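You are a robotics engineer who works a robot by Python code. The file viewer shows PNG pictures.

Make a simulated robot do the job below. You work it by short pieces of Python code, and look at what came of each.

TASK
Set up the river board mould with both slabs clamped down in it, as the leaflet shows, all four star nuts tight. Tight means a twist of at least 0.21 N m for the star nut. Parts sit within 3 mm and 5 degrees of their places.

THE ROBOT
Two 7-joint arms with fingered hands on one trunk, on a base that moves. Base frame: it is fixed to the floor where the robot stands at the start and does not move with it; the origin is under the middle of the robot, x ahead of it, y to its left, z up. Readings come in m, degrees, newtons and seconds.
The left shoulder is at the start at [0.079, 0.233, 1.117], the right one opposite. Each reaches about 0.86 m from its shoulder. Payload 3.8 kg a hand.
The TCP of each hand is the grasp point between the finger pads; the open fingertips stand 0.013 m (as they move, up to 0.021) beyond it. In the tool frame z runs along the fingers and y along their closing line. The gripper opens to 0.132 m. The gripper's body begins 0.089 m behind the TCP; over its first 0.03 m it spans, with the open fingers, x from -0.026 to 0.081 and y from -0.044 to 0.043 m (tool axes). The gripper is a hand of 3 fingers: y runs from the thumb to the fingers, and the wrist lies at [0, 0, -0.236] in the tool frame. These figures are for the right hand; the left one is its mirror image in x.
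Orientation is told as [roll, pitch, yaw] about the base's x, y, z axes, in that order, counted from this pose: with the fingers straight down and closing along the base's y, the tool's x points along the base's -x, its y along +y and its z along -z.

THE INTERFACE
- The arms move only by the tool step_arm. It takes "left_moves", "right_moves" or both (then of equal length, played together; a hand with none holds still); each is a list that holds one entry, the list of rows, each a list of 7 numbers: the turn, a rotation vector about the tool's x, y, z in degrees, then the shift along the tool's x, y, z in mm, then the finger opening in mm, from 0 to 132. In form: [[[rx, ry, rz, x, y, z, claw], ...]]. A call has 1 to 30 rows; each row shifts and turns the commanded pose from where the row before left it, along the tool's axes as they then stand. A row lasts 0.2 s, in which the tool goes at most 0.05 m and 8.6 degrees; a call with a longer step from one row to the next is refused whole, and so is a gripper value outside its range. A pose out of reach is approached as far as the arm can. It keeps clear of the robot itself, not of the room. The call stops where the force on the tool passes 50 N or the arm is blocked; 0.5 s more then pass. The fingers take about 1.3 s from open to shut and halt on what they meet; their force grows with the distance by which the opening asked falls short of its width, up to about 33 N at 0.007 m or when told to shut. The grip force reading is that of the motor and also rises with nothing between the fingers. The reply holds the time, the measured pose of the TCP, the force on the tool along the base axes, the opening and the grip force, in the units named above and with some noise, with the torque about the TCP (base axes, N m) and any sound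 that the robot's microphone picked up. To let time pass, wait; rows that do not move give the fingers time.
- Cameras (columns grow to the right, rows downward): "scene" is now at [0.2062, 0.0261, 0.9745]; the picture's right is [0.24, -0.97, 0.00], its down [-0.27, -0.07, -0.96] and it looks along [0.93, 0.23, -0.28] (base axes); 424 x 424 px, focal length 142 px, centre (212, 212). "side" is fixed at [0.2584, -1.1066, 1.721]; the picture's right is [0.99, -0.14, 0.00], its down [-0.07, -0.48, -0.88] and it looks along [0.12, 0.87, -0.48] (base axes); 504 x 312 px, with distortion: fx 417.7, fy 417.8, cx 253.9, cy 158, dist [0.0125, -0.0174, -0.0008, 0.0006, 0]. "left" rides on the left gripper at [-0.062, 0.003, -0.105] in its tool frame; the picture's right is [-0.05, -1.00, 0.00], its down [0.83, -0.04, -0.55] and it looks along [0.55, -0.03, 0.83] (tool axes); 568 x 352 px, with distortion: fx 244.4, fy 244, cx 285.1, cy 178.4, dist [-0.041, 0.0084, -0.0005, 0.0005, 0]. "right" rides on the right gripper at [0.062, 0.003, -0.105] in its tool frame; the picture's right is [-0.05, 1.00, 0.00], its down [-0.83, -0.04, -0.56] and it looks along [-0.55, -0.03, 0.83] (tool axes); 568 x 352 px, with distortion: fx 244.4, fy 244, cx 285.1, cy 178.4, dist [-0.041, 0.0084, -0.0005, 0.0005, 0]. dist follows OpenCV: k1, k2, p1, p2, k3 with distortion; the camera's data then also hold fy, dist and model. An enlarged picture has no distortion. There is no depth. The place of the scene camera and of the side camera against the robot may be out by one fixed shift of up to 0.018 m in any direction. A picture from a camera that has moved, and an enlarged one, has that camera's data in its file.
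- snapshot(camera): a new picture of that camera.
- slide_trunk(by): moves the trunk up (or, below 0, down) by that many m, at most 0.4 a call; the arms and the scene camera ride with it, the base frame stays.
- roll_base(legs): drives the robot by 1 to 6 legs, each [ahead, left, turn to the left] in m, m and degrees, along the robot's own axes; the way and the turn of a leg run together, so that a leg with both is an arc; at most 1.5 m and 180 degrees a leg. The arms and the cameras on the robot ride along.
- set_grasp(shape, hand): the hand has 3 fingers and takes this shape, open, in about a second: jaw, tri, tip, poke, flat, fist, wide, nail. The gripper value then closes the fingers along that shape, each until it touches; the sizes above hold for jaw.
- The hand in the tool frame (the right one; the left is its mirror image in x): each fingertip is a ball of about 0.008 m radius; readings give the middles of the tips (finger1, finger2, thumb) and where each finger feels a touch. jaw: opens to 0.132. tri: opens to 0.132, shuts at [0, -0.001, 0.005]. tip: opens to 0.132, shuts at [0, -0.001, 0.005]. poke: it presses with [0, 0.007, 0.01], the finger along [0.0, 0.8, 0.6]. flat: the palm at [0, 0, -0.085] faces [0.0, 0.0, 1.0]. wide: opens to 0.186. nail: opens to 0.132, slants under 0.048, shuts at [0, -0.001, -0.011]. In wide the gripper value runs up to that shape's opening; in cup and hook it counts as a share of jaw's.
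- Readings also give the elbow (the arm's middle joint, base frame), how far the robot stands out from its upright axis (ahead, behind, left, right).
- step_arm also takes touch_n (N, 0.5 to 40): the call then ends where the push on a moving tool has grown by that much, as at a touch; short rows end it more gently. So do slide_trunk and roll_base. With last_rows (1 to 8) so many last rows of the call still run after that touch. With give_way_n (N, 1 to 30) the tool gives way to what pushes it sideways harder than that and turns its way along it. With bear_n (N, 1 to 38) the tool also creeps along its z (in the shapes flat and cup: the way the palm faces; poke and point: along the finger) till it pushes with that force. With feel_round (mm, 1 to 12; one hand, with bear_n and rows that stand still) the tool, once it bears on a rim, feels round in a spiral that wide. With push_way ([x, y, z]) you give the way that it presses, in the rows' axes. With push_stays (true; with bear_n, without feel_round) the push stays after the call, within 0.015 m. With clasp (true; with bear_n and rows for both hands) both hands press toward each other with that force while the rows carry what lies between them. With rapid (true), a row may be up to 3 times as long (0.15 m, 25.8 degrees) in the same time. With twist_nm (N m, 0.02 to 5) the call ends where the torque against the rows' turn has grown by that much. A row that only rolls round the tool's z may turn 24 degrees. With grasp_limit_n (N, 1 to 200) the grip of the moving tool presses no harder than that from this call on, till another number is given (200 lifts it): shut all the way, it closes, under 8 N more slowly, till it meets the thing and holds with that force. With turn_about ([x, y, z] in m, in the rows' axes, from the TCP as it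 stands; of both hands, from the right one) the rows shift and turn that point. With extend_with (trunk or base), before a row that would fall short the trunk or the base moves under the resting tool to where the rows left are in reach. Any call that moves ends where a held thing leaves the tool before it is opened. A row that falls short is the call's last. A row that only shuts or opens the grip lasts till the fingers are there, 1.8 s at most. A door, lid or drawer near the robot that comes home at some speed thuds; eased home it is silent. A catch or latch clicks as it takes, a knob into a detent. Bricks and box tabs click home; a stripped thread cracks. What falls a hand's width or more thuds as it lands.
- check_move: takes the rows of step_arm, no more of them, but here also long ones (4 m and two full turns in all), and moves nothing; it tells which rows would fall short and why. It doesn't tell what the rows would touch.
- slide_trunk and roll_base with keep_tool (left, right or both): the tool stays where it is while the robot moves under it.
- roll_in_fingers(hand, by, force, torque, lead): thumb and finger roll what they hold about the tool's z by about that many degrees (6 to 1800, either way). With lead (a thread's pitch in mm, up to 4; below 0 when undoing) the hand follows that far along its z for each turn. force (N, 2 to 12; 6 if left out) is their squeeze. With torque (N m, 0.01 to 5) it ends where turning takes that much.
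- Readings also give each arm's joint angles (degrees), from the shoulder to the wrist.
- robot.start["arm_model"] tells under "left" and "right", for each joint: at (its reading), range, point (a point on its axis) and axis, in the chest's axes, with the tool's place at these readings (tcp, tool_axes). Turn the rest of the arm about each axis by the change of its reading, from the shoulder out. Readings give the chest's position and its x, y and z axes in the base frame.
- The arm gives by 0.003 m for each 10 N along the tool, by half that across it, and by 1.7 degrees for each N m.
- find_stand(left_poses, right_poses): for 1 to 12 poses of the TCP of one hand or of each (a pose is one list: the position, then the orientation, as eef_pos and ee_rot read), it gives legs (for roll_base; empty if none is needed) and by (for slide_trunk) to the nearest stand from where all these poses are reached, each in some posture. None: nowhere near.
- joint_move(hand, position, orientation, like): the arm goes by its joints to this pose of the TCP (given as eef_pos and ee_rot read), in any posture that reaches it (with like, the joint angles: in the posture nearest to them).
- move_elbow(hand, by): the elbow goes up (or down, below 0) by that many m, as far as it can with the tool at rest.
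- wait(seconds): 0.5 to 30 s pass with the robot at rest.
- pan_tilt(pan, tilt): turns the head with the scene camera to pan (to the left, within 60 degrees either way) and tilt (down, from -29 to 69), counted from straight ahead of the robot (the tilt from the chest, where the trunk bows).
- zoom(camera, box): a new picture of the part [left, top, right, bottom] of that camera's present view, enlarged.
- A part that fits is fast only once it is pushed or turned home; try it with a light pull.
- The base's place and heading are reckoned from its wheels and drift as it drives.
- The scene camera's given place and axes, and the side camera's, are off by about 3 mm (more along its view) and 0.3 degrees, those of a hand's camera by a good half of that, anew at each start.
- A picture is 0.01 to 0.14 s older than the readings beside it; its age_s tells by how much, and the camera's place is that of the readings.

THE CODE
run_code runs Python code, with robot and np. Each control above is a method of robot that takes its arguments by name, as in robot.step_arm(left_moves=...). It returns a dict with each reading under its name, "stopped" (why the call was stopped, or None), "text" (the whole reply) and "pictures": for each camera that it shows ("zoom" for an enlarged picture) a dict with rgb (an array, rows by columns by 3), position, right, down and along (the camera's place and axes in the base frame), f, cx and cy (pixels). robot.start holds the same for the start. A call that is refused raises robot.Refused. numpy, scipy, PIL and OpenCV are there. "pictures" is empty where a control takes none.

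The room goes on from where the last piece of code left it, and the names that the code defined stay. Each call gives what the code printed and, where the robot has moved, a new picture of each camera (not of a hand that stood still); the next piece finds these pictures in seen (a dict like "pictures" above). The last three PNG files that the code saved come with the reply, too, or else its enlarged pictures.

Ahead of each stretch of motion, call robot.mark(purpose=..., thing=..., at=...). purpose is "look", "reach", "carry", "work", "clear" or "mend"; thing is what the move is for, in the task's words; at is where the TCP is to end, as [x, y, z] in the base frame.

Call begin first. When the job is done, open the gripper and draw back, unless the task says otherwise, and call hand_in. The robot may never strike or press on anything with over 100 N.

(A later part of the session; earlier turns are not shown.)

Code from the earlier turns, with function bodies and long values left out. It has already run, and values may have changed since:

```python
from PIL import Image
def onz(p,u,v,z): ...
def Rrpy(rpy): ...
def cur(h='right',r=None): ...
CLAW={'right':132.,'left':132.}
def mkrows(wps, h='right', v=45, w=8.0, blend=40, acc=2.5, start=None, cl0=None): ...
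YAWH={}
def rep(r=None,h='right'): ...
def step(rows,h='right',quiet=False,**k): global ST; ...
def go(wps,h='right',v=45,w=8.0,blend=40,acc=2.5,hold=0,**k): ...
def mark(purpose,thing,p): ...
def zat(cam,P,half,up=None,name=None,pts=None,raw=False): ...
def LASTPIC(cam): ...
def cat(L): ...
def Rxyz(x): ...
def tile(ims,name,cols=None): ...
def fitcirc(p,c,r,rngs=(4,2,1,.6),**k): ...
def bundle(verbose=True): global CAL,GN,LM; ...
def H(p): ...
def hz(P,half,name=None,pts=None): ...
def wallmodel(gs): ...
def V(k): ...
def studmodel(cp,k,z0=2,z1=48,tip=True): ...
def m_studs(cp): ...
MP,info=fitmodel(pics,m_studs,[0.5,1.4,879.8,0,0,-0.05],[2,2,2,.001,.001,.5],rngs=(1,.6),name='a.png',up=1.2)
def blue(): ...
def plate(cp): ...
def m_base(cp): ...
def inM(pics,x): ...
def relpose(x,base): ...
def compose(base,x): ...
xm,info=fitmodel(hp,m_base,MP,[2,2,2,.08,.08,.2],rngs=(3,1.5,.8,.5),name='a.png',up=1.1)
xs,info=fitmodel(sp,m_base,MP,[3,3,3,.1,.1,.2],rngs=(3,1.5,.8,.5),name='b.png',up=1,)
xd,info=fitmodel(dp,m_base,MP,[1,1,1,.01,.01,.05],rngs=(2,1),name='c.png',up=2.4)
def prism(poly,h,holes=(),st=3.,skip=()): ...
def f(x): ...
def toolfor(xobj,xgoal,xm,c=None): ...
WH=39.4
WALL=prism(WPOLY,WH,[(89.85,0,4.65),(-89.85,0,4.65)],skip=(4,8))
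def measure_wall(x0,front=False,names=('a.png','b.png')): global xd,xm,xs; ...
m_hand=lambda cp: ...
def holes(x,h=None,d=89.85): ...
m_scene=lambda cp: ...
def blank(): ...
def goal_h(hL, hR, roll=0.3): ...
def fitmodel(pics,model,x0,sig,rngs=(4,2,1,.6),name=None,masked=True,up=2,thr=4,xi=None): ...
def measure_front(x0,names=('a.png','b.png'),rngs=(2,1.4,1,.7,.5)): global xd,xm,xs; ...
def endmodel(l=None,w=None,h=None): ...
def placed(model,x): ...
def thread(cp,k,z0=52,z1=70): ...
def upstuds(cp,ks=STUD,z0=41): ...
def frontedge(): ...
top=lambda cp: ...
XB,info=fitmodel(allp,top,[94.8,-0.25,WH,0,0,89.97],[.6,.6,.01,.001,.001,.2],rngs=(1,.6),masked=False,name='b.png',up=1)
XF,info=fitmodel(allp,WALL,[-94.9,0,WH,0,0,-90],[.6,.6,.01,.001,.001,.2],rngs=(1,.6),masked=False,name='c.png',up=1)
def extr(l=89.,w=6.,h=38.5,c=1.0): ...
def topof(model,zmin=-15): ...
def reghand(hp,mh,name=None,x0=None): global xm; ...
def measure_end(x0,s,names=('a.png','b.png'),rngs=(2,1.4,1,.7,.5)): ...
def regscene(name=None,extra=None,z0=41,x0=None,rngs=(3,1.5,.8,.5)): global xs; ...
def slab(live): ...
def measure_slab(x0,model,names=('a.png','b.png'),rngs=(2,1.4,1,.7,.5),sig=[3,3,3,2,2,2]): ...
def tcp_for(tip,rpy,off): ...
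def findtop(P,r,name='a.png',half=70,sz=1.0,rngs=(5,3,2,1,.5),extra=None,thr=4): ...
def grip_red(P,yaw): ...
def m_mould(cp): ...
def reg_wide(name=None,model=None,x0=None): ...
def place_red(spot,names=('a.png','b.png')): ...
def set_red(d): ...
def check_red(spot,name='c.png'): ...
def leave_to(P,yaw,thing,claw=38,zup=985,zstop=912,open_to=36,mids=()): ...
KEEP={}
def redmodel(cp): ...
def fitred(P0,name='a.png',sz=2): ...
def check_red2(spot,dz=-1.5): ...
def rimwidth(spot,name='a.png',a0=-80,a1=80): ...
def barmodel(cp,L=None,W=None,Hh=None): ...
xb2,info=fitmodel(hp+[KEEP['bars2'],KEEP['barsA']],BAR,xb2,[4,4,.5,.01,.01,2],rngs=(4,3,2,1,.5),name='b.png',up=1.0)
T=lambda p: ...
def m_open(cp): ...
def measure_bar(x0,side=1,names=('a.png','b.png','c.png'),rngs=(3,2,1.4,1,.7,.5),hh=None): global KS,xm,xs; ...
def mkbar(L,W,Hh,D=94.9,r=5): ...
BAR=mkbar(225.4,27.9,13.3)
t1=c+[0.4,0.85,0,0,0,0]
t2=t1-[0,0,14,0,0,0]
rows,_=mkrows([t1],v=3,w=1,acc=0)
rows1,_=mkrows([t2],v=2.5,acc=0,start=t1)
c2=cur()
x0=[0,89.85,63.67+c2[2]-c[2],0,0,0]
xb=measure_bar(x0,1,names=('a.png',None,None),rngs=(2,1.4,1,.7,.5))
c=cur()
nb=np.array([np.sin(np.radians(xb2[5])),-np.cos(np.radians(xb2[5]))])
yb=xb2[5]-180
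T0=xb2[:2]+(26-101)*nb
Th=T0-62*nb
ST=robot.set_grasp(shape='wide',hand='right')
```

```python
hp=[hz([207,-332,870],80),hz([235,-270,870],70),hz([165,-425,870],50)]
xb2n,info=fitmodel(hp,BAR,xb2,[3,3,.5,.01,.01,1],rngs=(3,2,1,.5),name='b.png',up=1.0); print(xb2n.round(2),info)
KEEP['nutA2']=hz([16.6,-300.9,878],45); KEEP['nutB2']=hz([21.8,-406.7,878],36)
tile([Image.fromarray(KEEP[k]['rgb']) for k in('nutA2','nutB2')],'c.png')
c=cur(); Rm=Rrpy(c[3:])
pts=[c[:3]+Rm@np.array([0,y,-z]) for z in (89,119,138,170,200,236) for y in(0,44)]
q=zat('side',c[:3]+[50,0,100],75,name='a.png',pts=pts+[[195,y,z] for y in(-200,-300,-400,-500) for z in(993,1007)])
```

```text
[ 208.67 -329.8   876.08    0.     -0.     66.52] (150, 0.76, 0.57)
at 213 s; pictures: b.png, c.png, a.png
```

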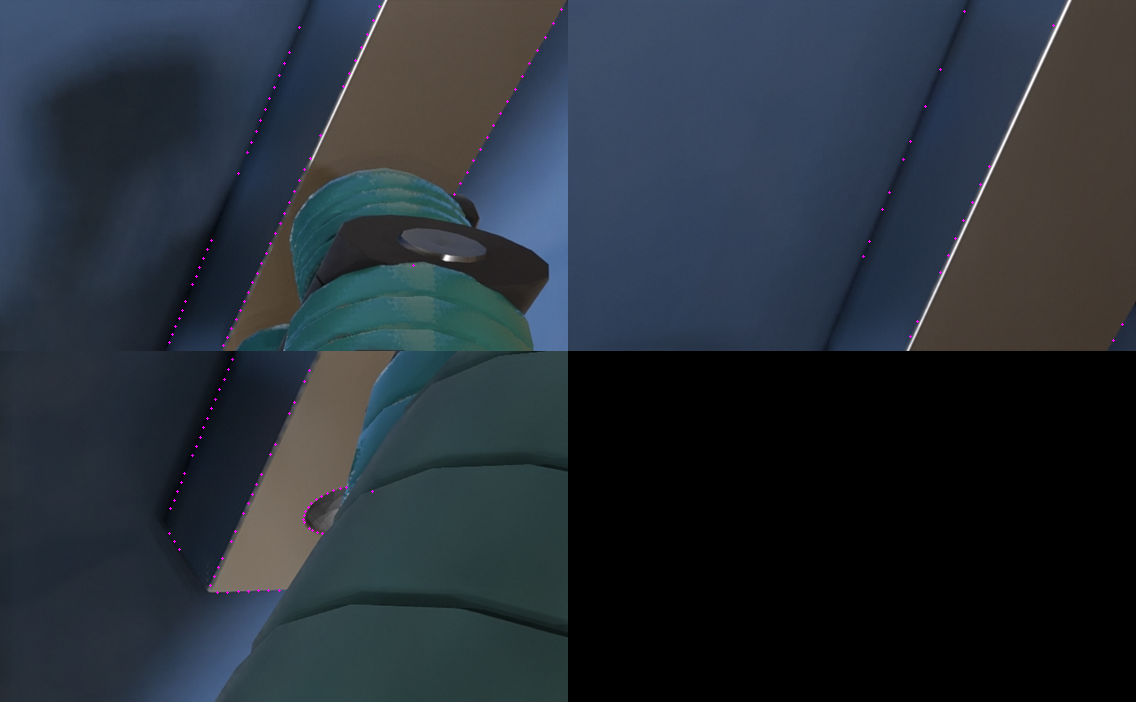

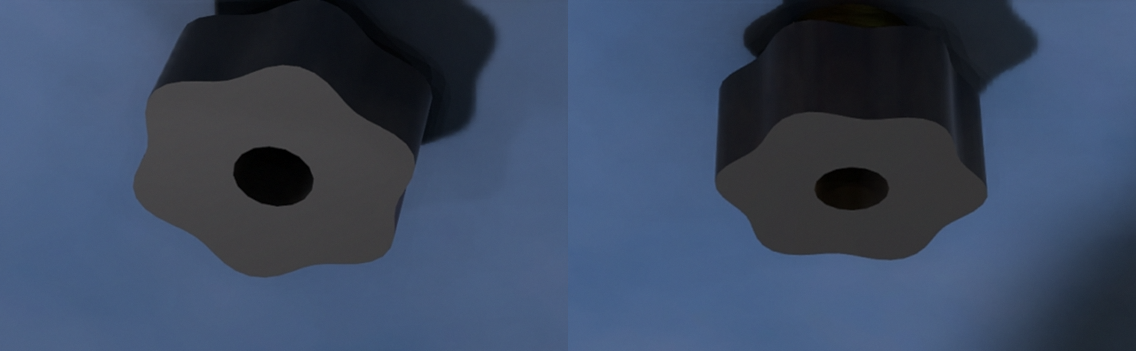

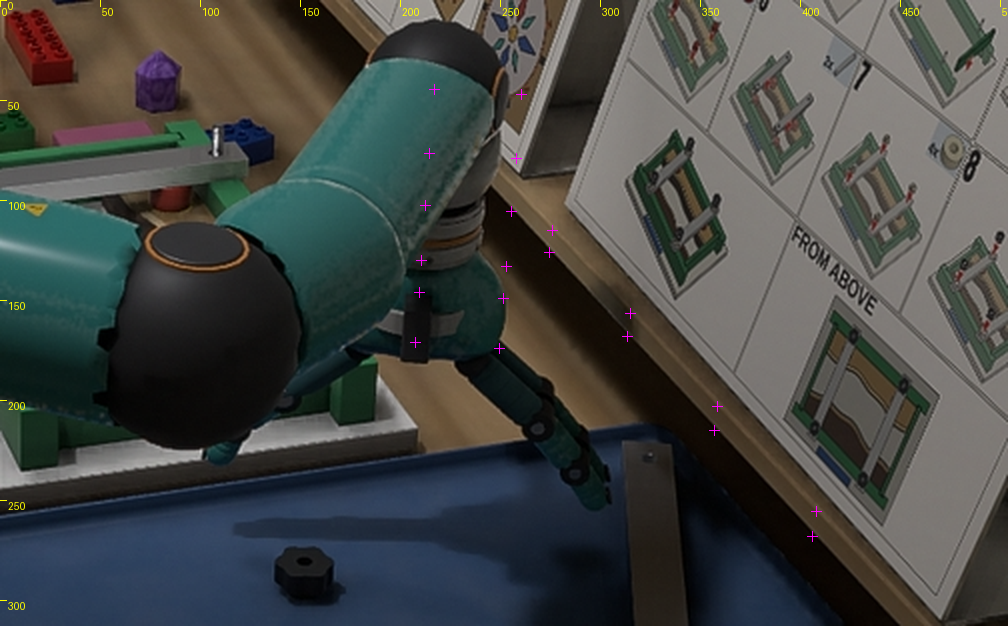

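```python
xb2=(xb2+xb2n)/2; nb=np.array([np.sin(np.radians(xb2[5])),-np.cos(np.radians(xb2[5]))]); yb=xb2[5]-180
T0=xb2[:2]+(31-102)*nb; print(T0,yb)
mark("reach","clamp bar",[*T0,862])
rows,_=mkrows([[*(T0-35*nb),883,0,0,yb],[*T0,881,0,0,yb],[*T0,868,0,0,yb]],v=9,acc=1,blend=[15,8])
rows1,_=mkrows([[*T0,859,0,0,yb]],v=2.5,acc=0,start=np.array([*T0,868,0,0,yb]))
step(rows+rows1+[[0,0,0,0,0,-1,186]],touch_n=3,last_rows=1); print(ST['right_fingertips'])
c=cur(); q=zat('side',c[:3]+[50,0,70],60,name='a.png'); q=zat('side',c[:3]+[75,-30,10],22,name='b.png')
```

```text
[ 143.0514 -302.2575] -113.60066490389691
t 217.8 pose [ 141.4 -303.3  860.1    0.    -0.1 -113.6] F [ 0.1 -0.4 -0.1] M [-0.02, 0.0, 0.02] w 0.1856 gf 0.0 q [ 76.  62. -61.  77.  84. -86.  64.] elb [-102. -475. 1124.] stop None ["right joints allow a turn about the tool's z of: [110.0, -230.0]"] []
[[0.0107, 0.1015, -0.0121], [-0.012, 0.1029, -0.0126], [0.0, -0.1027, -0.016]]
at 218 s; pictures: scene, right, side, a.png, b.png
```

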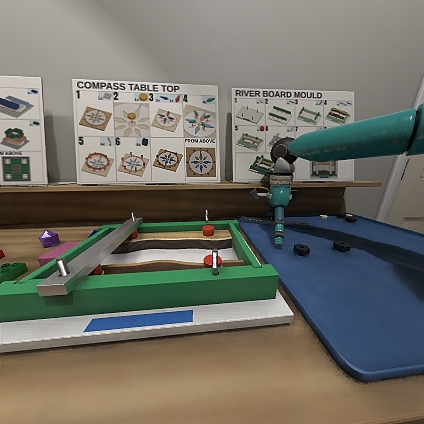

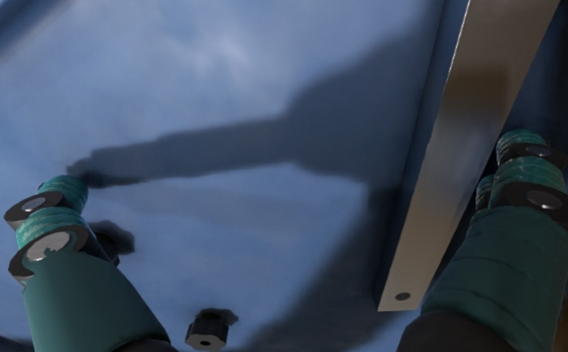

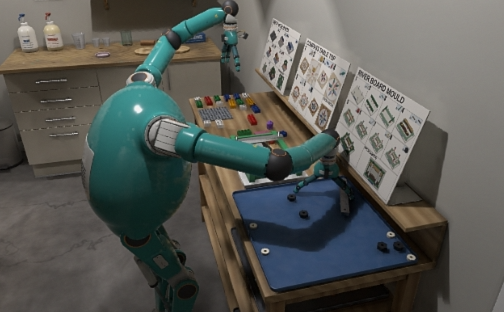

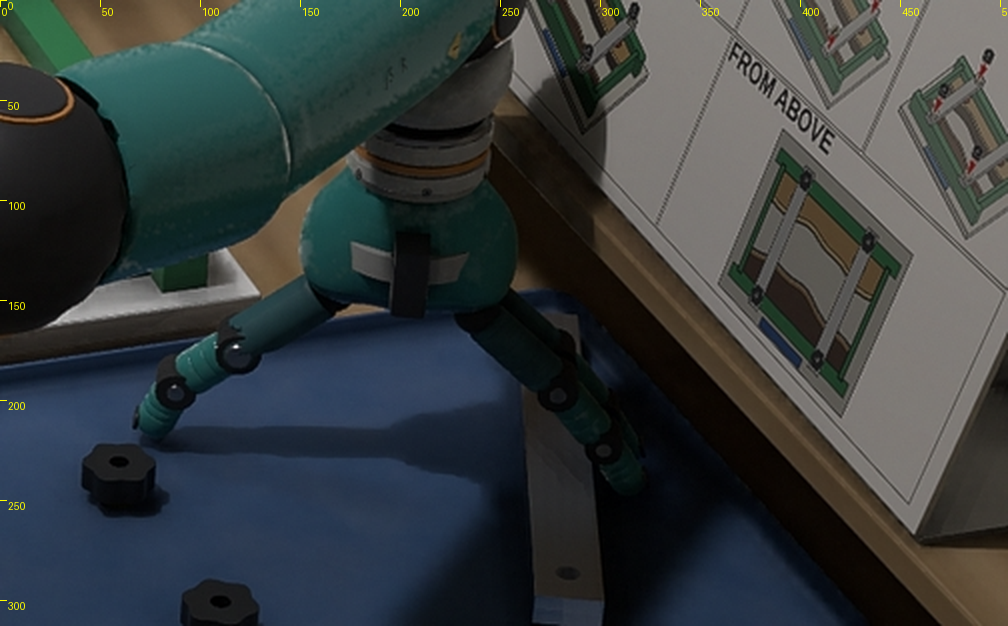

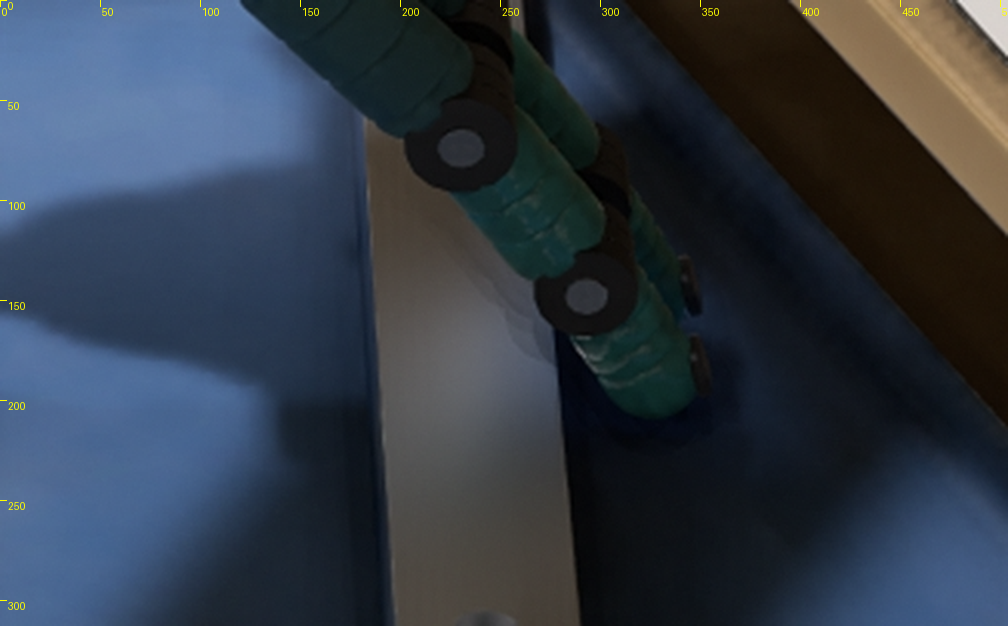

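```python
mark("work","clamp bar",[*(T0-18*nb),878])
ztip=lambda o: -89+np.sqrt(101.9**2-(max(o,131)/2+9-34.7)**2)
rows=[]; o0=186
for o in (179,172,165,158):
    rows.append([0,0,0,0,-2.2,-(ztip(o)-ztip(o0))-(0.6 if o0==186 else 0),o]); o0=o
step(rows,grasp_limit_n=200); print(ST['right_fingertips'], ztip(158))
c=cur(); q=zat('side',c[:3]+[50,-20,10],30,name='b.png')
```

```text
t 219.2 pose [ 133.8 -299.3  872.8    0.1   -0.1 -113.6] F [ 0.1 -1.  -0.5] M [0.04, -0.01, 0.03] w 0.1643 gf 9.3 q [ 78.  64. -62.  80.  85. -86.  66.] elb [-106. -479. 1134.] stop None ["right joints allow a turn about the tool's z of: [100.0, -230.0]"] []
[[0.0124, 0.0914, -0.0062], [-0.0116, 0.0934, -0.0066], [0.0, -0.0846, -0.0038]] -2.1511658109332927
at 220 s; pictures: scene, right, side, b.png
```

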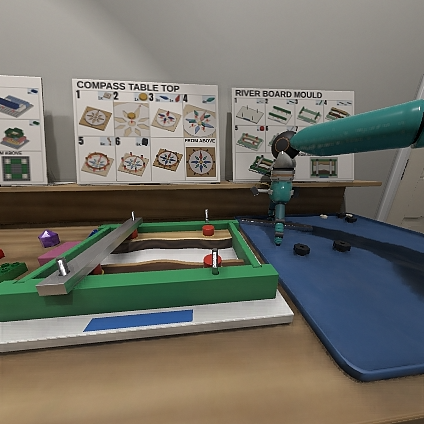

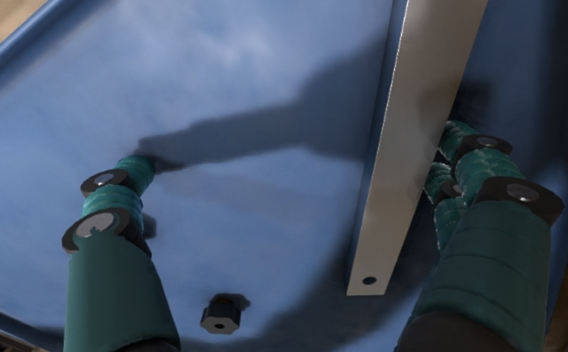

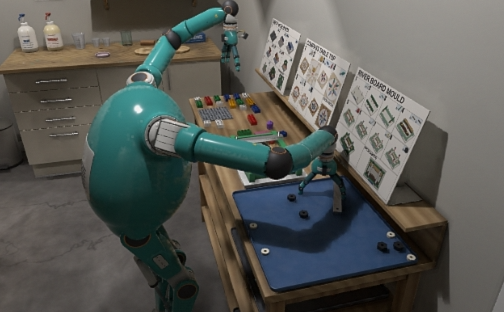

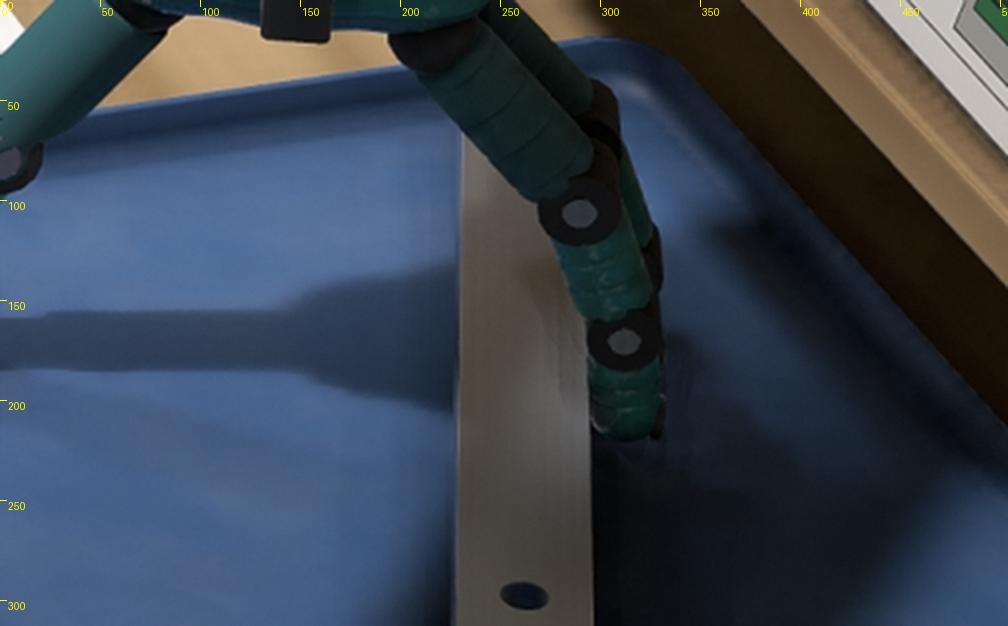

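```python
r=robot.snapshot(camera='right'); print([k for k in r.keys()])
if 'right_fingertips' in r: ST=r
else: ST=robot.wait(seconds=0.5)
rep(); print(ST['right_fingertips'])
Pb=np.r_[xb2[:2]-17*nb,876.1]; db=np.array([-nb[1],nb[0],0])
hp=[hz(Pb,80),hz(Pb+55*db,70),hz(Pb-100*db,50)]
xbn,info=fitmodel(hp,BAR,[*Pb,0,0,xb2[5]],[5,5,.5,.01,.01,3],rngs=(7,5,3,2,1,.5),name='b.png',up=1.0); print(xbn.round(2),info)
c=cur(); print('bar in tool',Rrpy(c[3:]).T@(xbn[:3]-c[:3]))
```

```text
['stopped', 'text', 'taken', 'pictures']
t 220.2 pose [ 133.6 -299.2  872.5    0.    -0.1 -113.6] F [ 0.5 -1.   0.1] M [-0.01, -0.03, 0.03] w 0.159 gf 0.0 q [ 78.  64. -62.  80.  85. -86.  66.] elb [-107. -476. 1136.] stop None [] []
[[0.0114, 0.0872, -0.0033], [-0.0117, 0.0869, -0.0027], [0.0, -0.0889, -0.0041]]
[ 191.35 -323.39  876.03    0.      0.     64.45] (80, 0.91, 0.28)
bar in tool [ 0.9777 62.5805 -3.527 ]
at 220 s; pictures: scene, right, side, b.png
```

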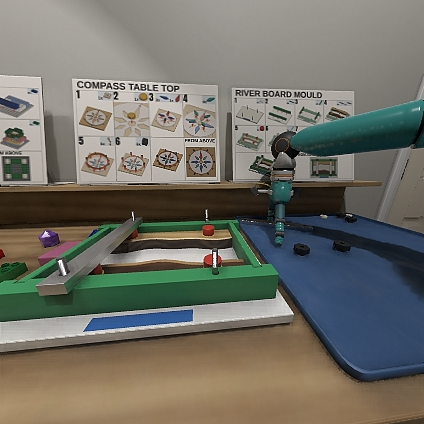

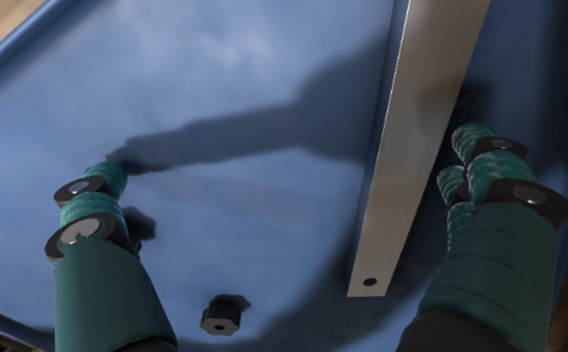

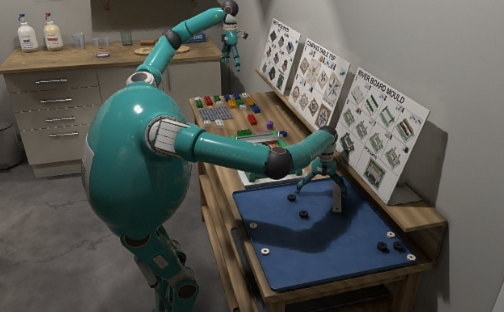

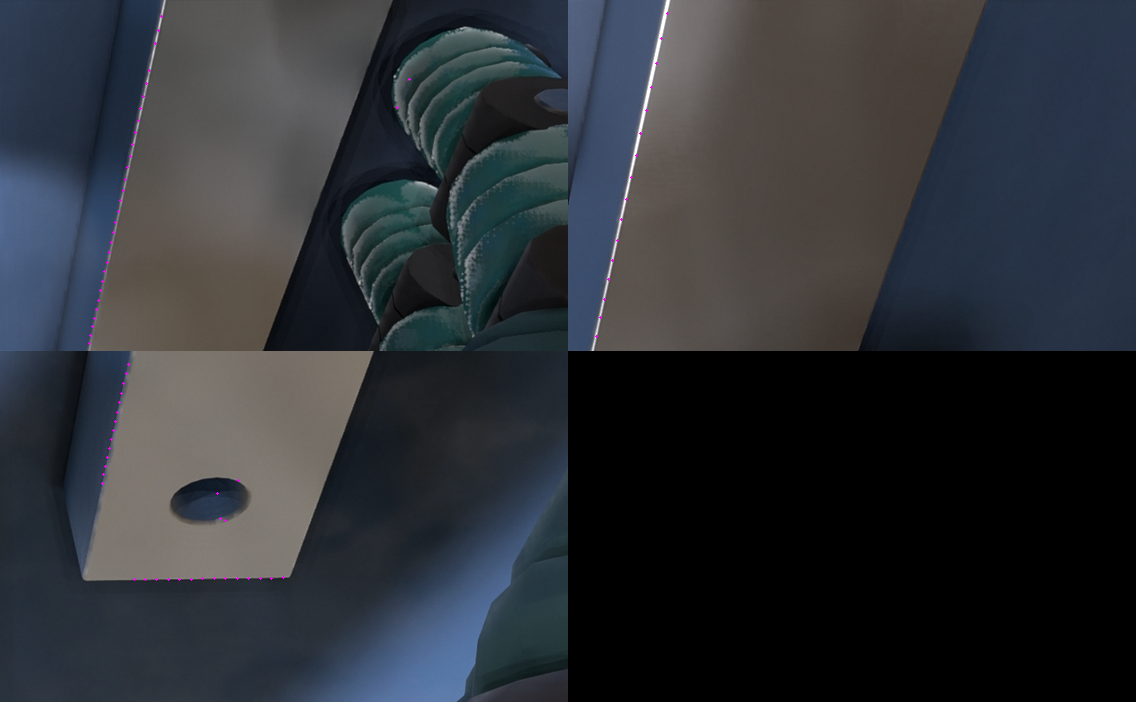

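```python
Pb=np.r_[xb2[:2]-26*nb,876.1]
hp=[hz(Pb,90),hz(Pb+55*db,90),hz(Pb-100*db,50)]
xbn,info=fitmodel(hp,BAR,[*Pb,0,0,xb2[5]],[5,5,.5,.01,.01,3],rngs=(5,3,2,1,.5),name='b.png',up=1.0); print(xbn.round(2),info)
c=cur(); print('bar in tool',Rrpy(c[3:]).T@(xbn[:3]-c[:3]))
```

```text
[ 186.1  -320.2   876.39    0.      0.     64.72] (244, 0.79, 0.31)
bar in tool [ 1.7968 56.4966 -3.8907]
at 220 s; pictures: b.png
```

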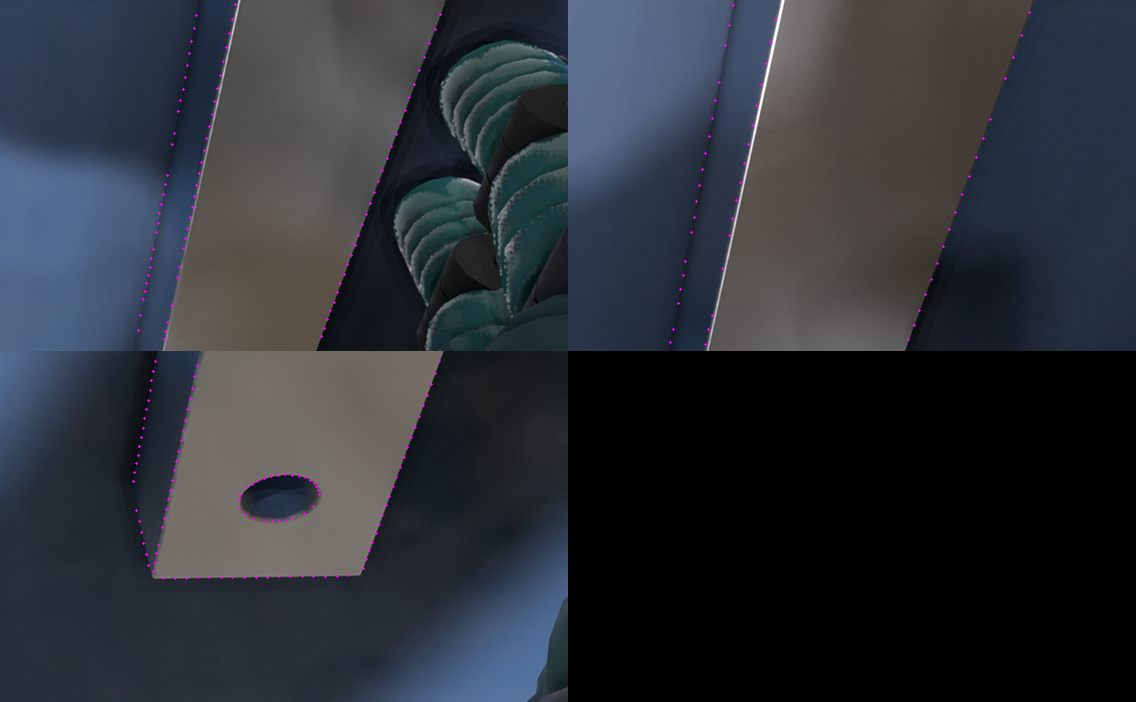

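```python
rows=[]; o0=158
for o in (149,140,131,119,106,93,80,67,55,44,38):
    rows.append([0,0,0,0.15,0,-(ztip(o)-ztip(o0))*1.04,o]); o0=o
step(rows+[[0,0,0,0,0,0,38]]*2); print(ST['right_fingertips'])
c=cur(); Pb=np.r_[c[:2]+4*nb,876.1]
hp=[hz(Pb,90),hz(Pb+55*db,90),hz(Pb-100*db,50)]
xbn,info=fitmodel(hp,BAR,[*Pb,0,0,xb2[5]],[5,5,.5,.01,.01,3],rngs=(7,5,3,2,1,.5),name='b.png',up=1.0); print(xbn.round(2),info)
print('bar in tool',Rrpy(c[3:]).T@(xbn[:3]-c[:3]))
```

```text
t 226.1 pose [ 133.7 -298.4  879.5    0.    -0.1 -113.6] F [0.1 0.6 0.3] M [0.0, -0.01, -0.04] w 0.0378 gf 0.2 q [ 78.  64. -62.  80.  86. -87.  66.] elb [-103. -476. 1135.] stop None ["right joints allow a turn about the tool's z of: [100.0, -230.0]"] []
[[0.0121, 0.027, 0.0058], [-0.0127, 0.0268, 0.0052], [0.0004, -0.0289, 0.0045]]
[ 140.37 -301.69  876.12   -0.     -0.     61.13] (8, 0.5, 1.35)
bar in tool [-0.3339  7.3915  3.3802]
at 226 s; pictures: scene, right, side, b.png
```

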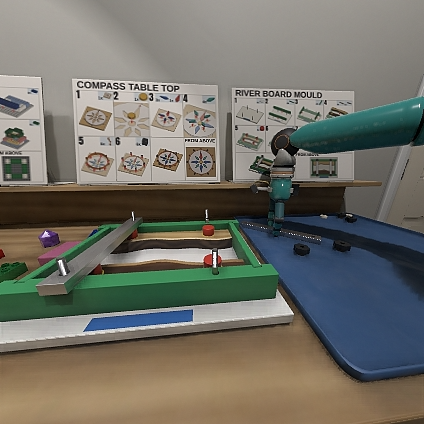

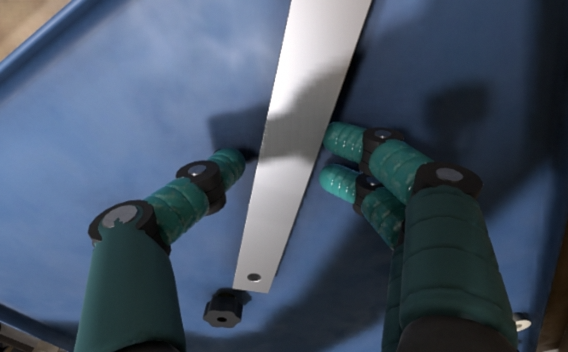

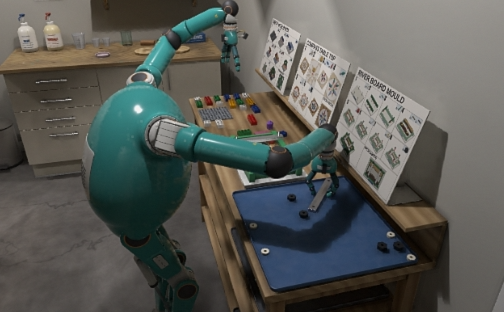

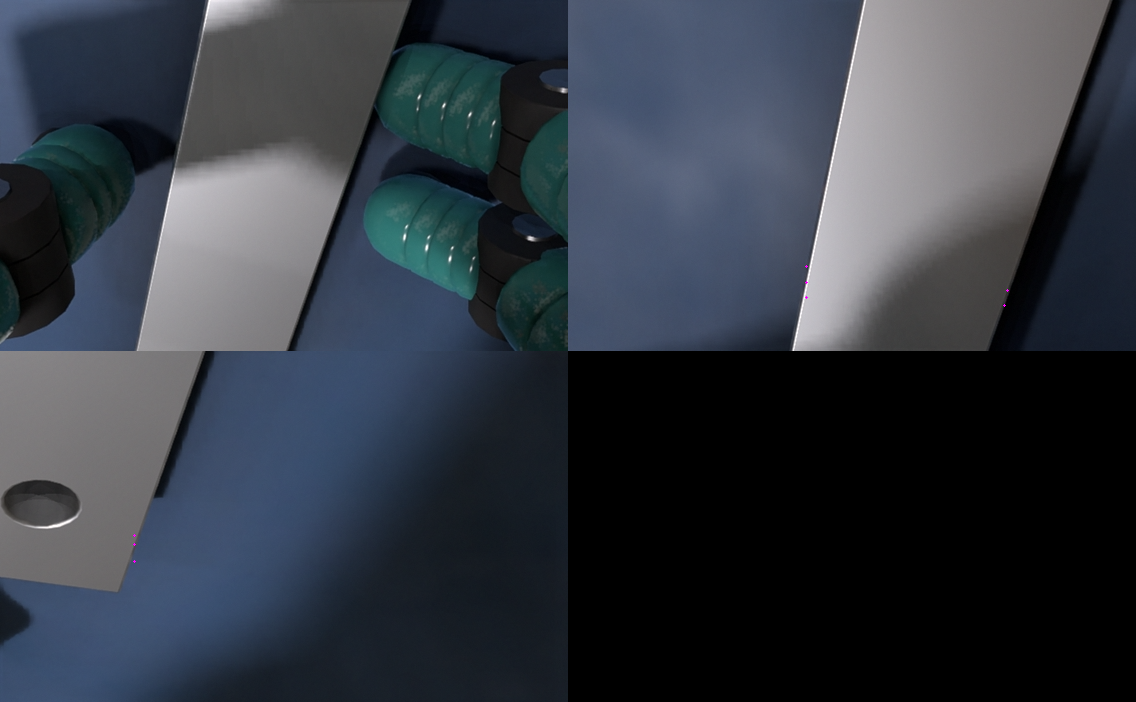

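```python
q=H(LASTPIC('right')); hR=onz(q,[254.5,277],0.8762)
print(hR)
hR=np.array(hR).ravel()*1000
e1=np.array(onz(q,[330,3],0.8762)).ravel()*1000; dv=(e1-hR)[:2]; dv/=np.linalg.norm(dv); Pb=np.r_[hR[:2]+94.9*dv,876.2]; ya=np.degrees(np.arctan2(dv[1],dv[0])); print(Pb,ya)
db=np.r_[dv,0]; hp=[hz(Pb,90),hz(Pb+55*db,90),hz(Pb-100*db,50)]
xbn,info=fitmodel(hp,BAR,[*Pb,0,0,ya],[5,5,.5,.01,.01,3],rngs=(5,3,2,1,.5),name='b.png',up=1.0); print(xbn.round(2),info)
print('bar in tool',Rrpy(c[3:]).T@(xbn[:3]-c[:3]))
```

```text
Traceback (most recent call last):
  File "code120", line 2, in <module>
    q=H(LASTPIC('right')); hR=onz(q,[254.5,277],0.8762)
                              ~~~^^^^^^^^^^^^^^^^^^^^^^
TypeError: onz() missing 1 required positional argument: 'z'
at 226 s; pictures: none, as the robot has not moved
```

```python
q=H(LASTPIC('right'))
hR=np.array(onz(q,254.5,277,0.8762)).ravel()*1000
e1=np.array(onz(q,330,3,0.8762)).ravel()*1000; dv=(e1-hR)[:2]; dv/=np.linalg.norm(dv); Pb=np.r_[hR[:2]+94.9*dv,876.2]; ya=np.degrees(np.arctan2(dv[1],dv[0])); print(Pb,ya)
db=np.r_[dv,0]; hp=[hz(Pb,90),hz(Pb+55*db,90),hz(Pb-100*db,50)]
xbn,info=fitmodel(hp,BAR,[*Pb,0,0,ya],[5,5,.5,.01,.01,3],rngs=(5,3,2,1,.5),name='b.png',up=1.0); print(xbn.round(2),info)
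print('bar in tool',Rrpy(c[3:]).T@(xbn[:3]-c[:3]))
```

```text
[ 132.4994 -299.9418  876.2   ] 50.05593603594752
[ 131.71 -301.34  875.6     0.      0.     49.88] (193, 0.91, 0.22)
bar in tool [-3.4874 -0.681   3.9035]
at 226 s; pictures: b.png
```

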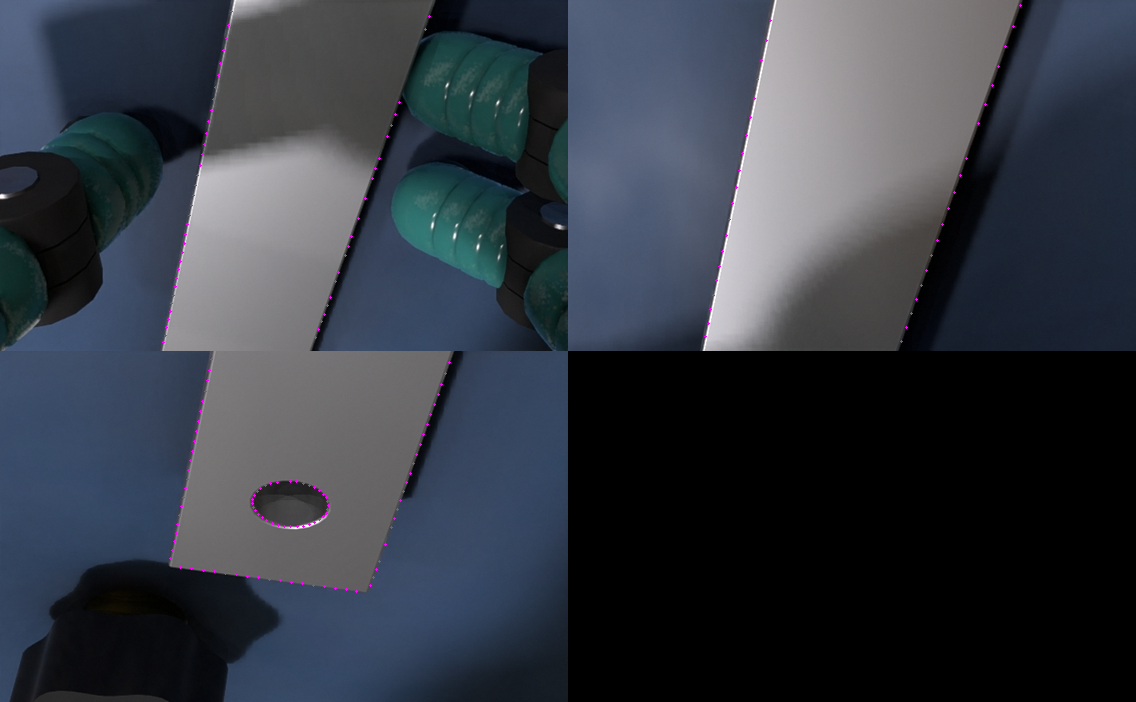

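```python
mark("reach","clamp bar",[132,-301,879.5])
step([[0,0,0,-3.0,-0.5,0,33],[0,0,0,0,0,0,0],[0,0,0,0,0,0,0],[0,0,0,0,0,0,0]]); print(ST['right_fingertips'])
c=cur(); Pb=np.r_[c[:2],876.2]; ya=c[5]+180; db=np.array([np.cos(np.radians(ya)),np.sin(np.radians(ya)),0])
hp=[hz(Pb,90),hz(Pb+55*db,90),hz(Pb-100*db,50)]
xbn,info=fitmodel(hp,BAR,[*Pb,0,0,ya],[5,5,.5,.01,.01,3],rngs=(5,3,2,1,.5),name='b.png',up=1.0); print(xbn.round(2),info)
print('bar in tool',Rrpy(c[3:]).T@(xbn[:3]-c[:3]))
```

```text
t 227.6 pose [ 132.9 -301.4  878.6   -0.1   -0.3 -113.7] F [ 0.8 -0.6 -0.3] M [0.01, -0.04, -0.1] w 0.0276 gf 28.3 q [ 78.  64. -62.  80.  86. -87.  66.] elb [-106. -480. 1137.] stop None ["right joints allow a turn about the tool's z of: [100.0, -230.0]"] [('right_touch', [[0.0128, 0.0177, 0.0035], [-0.0102, 0.0111, 0.0043], [-0.0025, -0.0161, 0.0035]])]
[[0.0114, 0.0228, 0.0042], [-0.012, 0.016, 0.0056], [0.0002, -0.0208, 0.0023]]
[ 132.46 -301.22  876.26    0.      0.     64.87] (8, 0.62, 0.63)
bar in tool [ 0.024  -0.5013  2.3441]
at 228 s; pictures: scene, right, side, b.png
```

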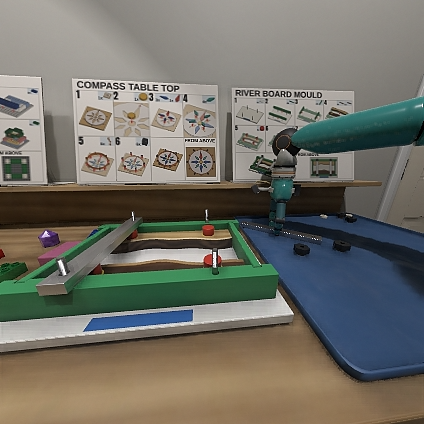

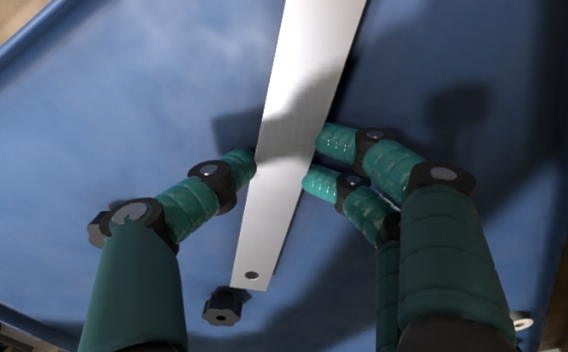

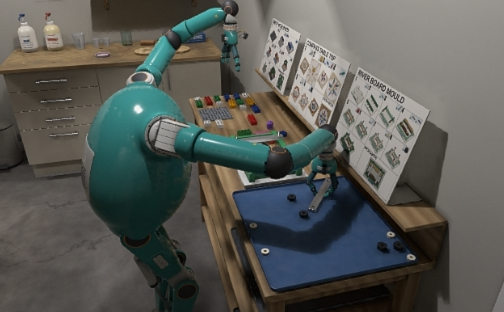

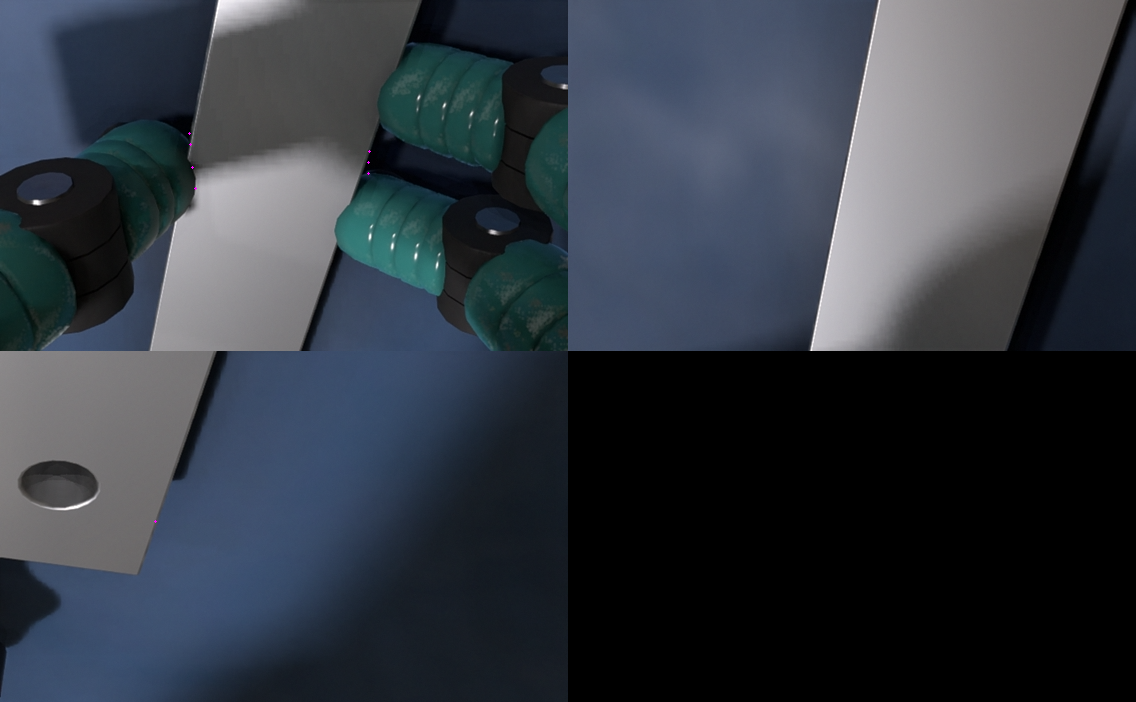

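```python
Pb=np.r_[c[:2],876.2]; ya=49.5; db=np.array([np.cos(np.radians(ya)),np.sin(np.radians(ya)),0])
hp=[hz(Pb,90),hz(Pb+55*db,90),hz(Pb-100*db,50)]
xbn,info=fitmodel(hp,BAR,[*Pb,0,0,ya],[5,5,.5,.01,.01,3],rngs=(5,3,2,1,.5),up=1.0); print(xbn.round(2),info); blank()
off=Rrpy(c[3:]).T@(xbn[:3]-c[:3]); yf=c[5]+180-xbn[5]; print(off,yf)
tf=np.array([0.3,-88.4,0])-Rrpy([0,0,yf])@off
wps=[[128,-300,915,0,0,c[5]+1],[75,-275,995,0,0,-80],[tf[0],tf[1],995,0,0,yf],[None,None,981]]
rows,Q=mkrows(wps,v=30,w=7,blend=[15,40,10])
g=np.array([[x,y,z] for x in np.linspace(-112.5,112.5,16) for y in(-14,14) for z in(0,-13.3)])
Rb=Rrpy(c[3:]).T@Rxyz(xbn); ok=True
for qq in Q:
    Rm=Rrpy(qq[3:6]); W=(g@Rb.T+off)@Rm.T+qq[:3]
    over=W[W[:,1]>-195]; back=W[W[:,0]>185]
    a=over[:,2].min() if len(over) else 9999; b=back[:,2].max() if len(back) else 0
    st=W[W[:,1]>-110]; s=st[:,2].min() if len(st) else 9999
    if a<935 or b>980 or s<962: ok=False; print(qq.round(),a,b,s)
assert ok and abs(yf-16.5)<3
mark("carry","clamp bar",[tf[0],tf[1],935])
step(rows); YAWH['right']=yf; print(ST['right_fingertips'])
```

```text
[ 131.23 -300.81  875.33    0.      0.     49.79] (177, 0.89, 0.23)
[-0.0925 -1.7892  3.2767] 16.47814131510829
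[ 110. -291.  943.    0.    0. -101.    0.] 926.8557791046701 0 9999
Traceback (most recent call last):
  File "code123", line 17, in <module>
    assert ok and abs(yf-16.5)<3
           ^^^^^^^^^^^^^^^^^^^^^
AssertionError
at 228 s; pictures: z.png
```

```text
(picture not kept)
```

```python
wps=[[128,-302,915,0,0,c[5]+1],[70,-300,995,0,0,-85],[tf[0],tf[1],995,0,0,yf],[None,None,981]]
rows,Q=mkrows(wps,v=30,w=7,blend=[15,35,10]); ok=True
for qq in Q:
    Rm=Rrpy(qq[3:6]); W=(g@Rb.T+off)@Rm.T+qq[:3]
    over=W[(W[:,1]>-195)&(W[:,0]<140)]; back=W[W[:,0]>185]
    a=over[:,2].min() if len(over) else 9999; b=back[:,2].max() if len(back) else 0
    st=W[W[:,1]>-110]; s=st[:,2].min() if len(st) else 9999
    if a<935 or b>980 or s<962: ok=False; print(qq.round(),a,b,s)
assert ok
mark("carry","clamp bar",[tf[0],tf[1],935])
step(rows); YAWH['right']=yf; print(ST['right_fingertips'])
```

```text
t 232.6 pose [ -0.  -87.7 981.8   0.2  -0.5  16.8] F [ 0.6  0.1 -1.9] M [0.02, 0.02, 0.0] w 0.0273 gf 32.9 q [  92.   48.  -59.  103.   90. -100.  -22.] elb [ -62. -375. 1162.] stop None ["right joints allow a turn about the tool's z of: [190.0, -150.0]"] [('right_touch', [[0.0132, 0.0166, 0.0038], [-0.0097, 0.011, 0.0044], [-0.0011, -0.0162, 0.0025]])]
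[[0.0121, 0.0208, 0.0043], [-0.012, 0.0162, 0.0036], [0.0002, -0.0208, 0.0023]]
at 233 s; pictures: scene, right, side
```

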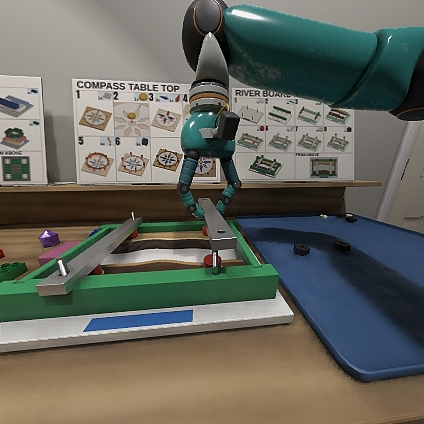

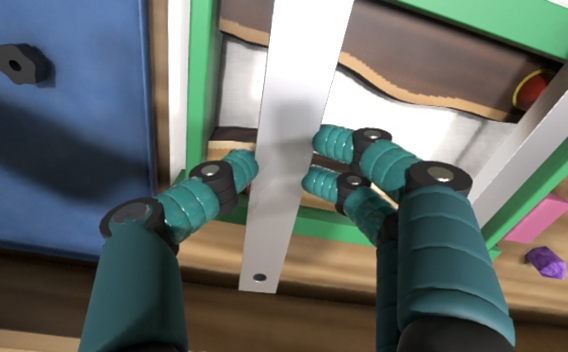

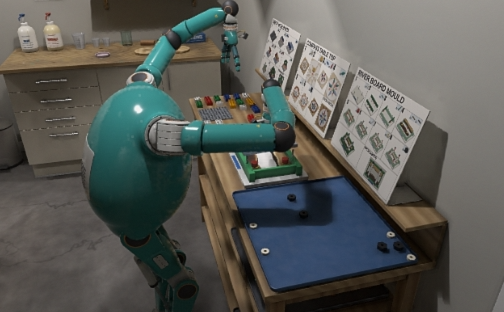

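```python
c=cur(); q=H(LASTPIC('right')); zt=c[2]-3.3
hR=np.array(onz(q,259.5,277.5,zt/1000)).ravel()*1000; e1=np.array(onz(q,314,3,zt/1000)).ravel()*1000
dv=(hR-e1)[:2]; dv/=np.linalg.norm(dv); ya=np.degrees(np.arctan2(dv[1],dv[0])); Pb=hR[:2]-94.9*dv; print(Pb,ya)
def m_open(cp):
    return cat([topof(placed(WALL,XB),WH-1)(cp),topof(placed(WALL,XF),WH-1)(cp)]+plate(cp)+blue()+[topof(placed(BAR,XBAR1),-1+XBAR1[2])(cp)]*0)
XBAR1=np.array([-0.65,90.08,52.8,0,0,0.27])
def measure_bar2(x0,names=('a.png','b.png','c.png'),rngs=(3,2,1.4,1,.7,.5)):
    global xm,xs
    reg_wide(names[1],m_open)
    sp=[zat('scene',[-95,90,940],30),zat('scene',[-95,-90,935],35),zat('scene',[95,90,945],20),zat('scene',[-120,0,880],70)]
    xs,info=fitmodel(sp,lambda cp: cat(sum([thread(cp,k,55,70)+studmodel(cp,k,50,50) for k in('FL','BL')],[])+upstuds(cp,['FR'])+blue()),MP+[-0.2,.6,.6,0,0,0],[1,1,1,.05,.05,.05],rngs=(1.5,.8,.5),name=names[2],up=1.0,xi=xs); print('scene',(xs-MP).round(2),info)
    Pw=compose(MP,np.array(x0,float))[:3]
    hw=[hz(Pw+[-35,0,0],110),hz(Pw+[95,0,0],45)]
    sw=[zat('scene',Pw+[-80,0,-8],40),zat('scene',Pw+[70,0,-8],30)]
    dw=[zat('side',Pw+[0,0,-10],42)]
    allp=inM(hw,xm)+inM(sw,xs)+inM(dw,xd)
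    x,info=fitmodel(allp,BAR,x0,[3,3,3,2,2,2],rngs=rngs,name=names[0],up=1.1,masked=True); print('bar',x.round(2),info)
    print('holes bottom rel. studs',(holes(x,13.3,94.9)-[[-94.95,-89.85,0],[94.95,-89.85,0]]).round(2).tolist())
    return x
xb=measure_bar2([Pb[0]-MP[0],Pb[1]-MP[1]-1,zt-MP[2]-1,0,0,ya])
```

```text
[  2.5685 -89.2814] 3.748746857434901
hand [ 0.11  0.19  1.36 -0.02 -0.01  0.1 ] (254, 0.95, 0.11)
scene [-0.2   0.71  0.65  0.01 -0.   -0.01] (186, 0.87, 0.29)
bar [ -1.78 -91.18  99.3   -0.4   -0.45   3.66] (867, 0.81, 0.35)
holes bottom rel. studs [[-1.43, -7.46, 85.25], [-1.92, 4.64, 86.75]]
at 233 s; pictures: b.png, c.png, a.png
```

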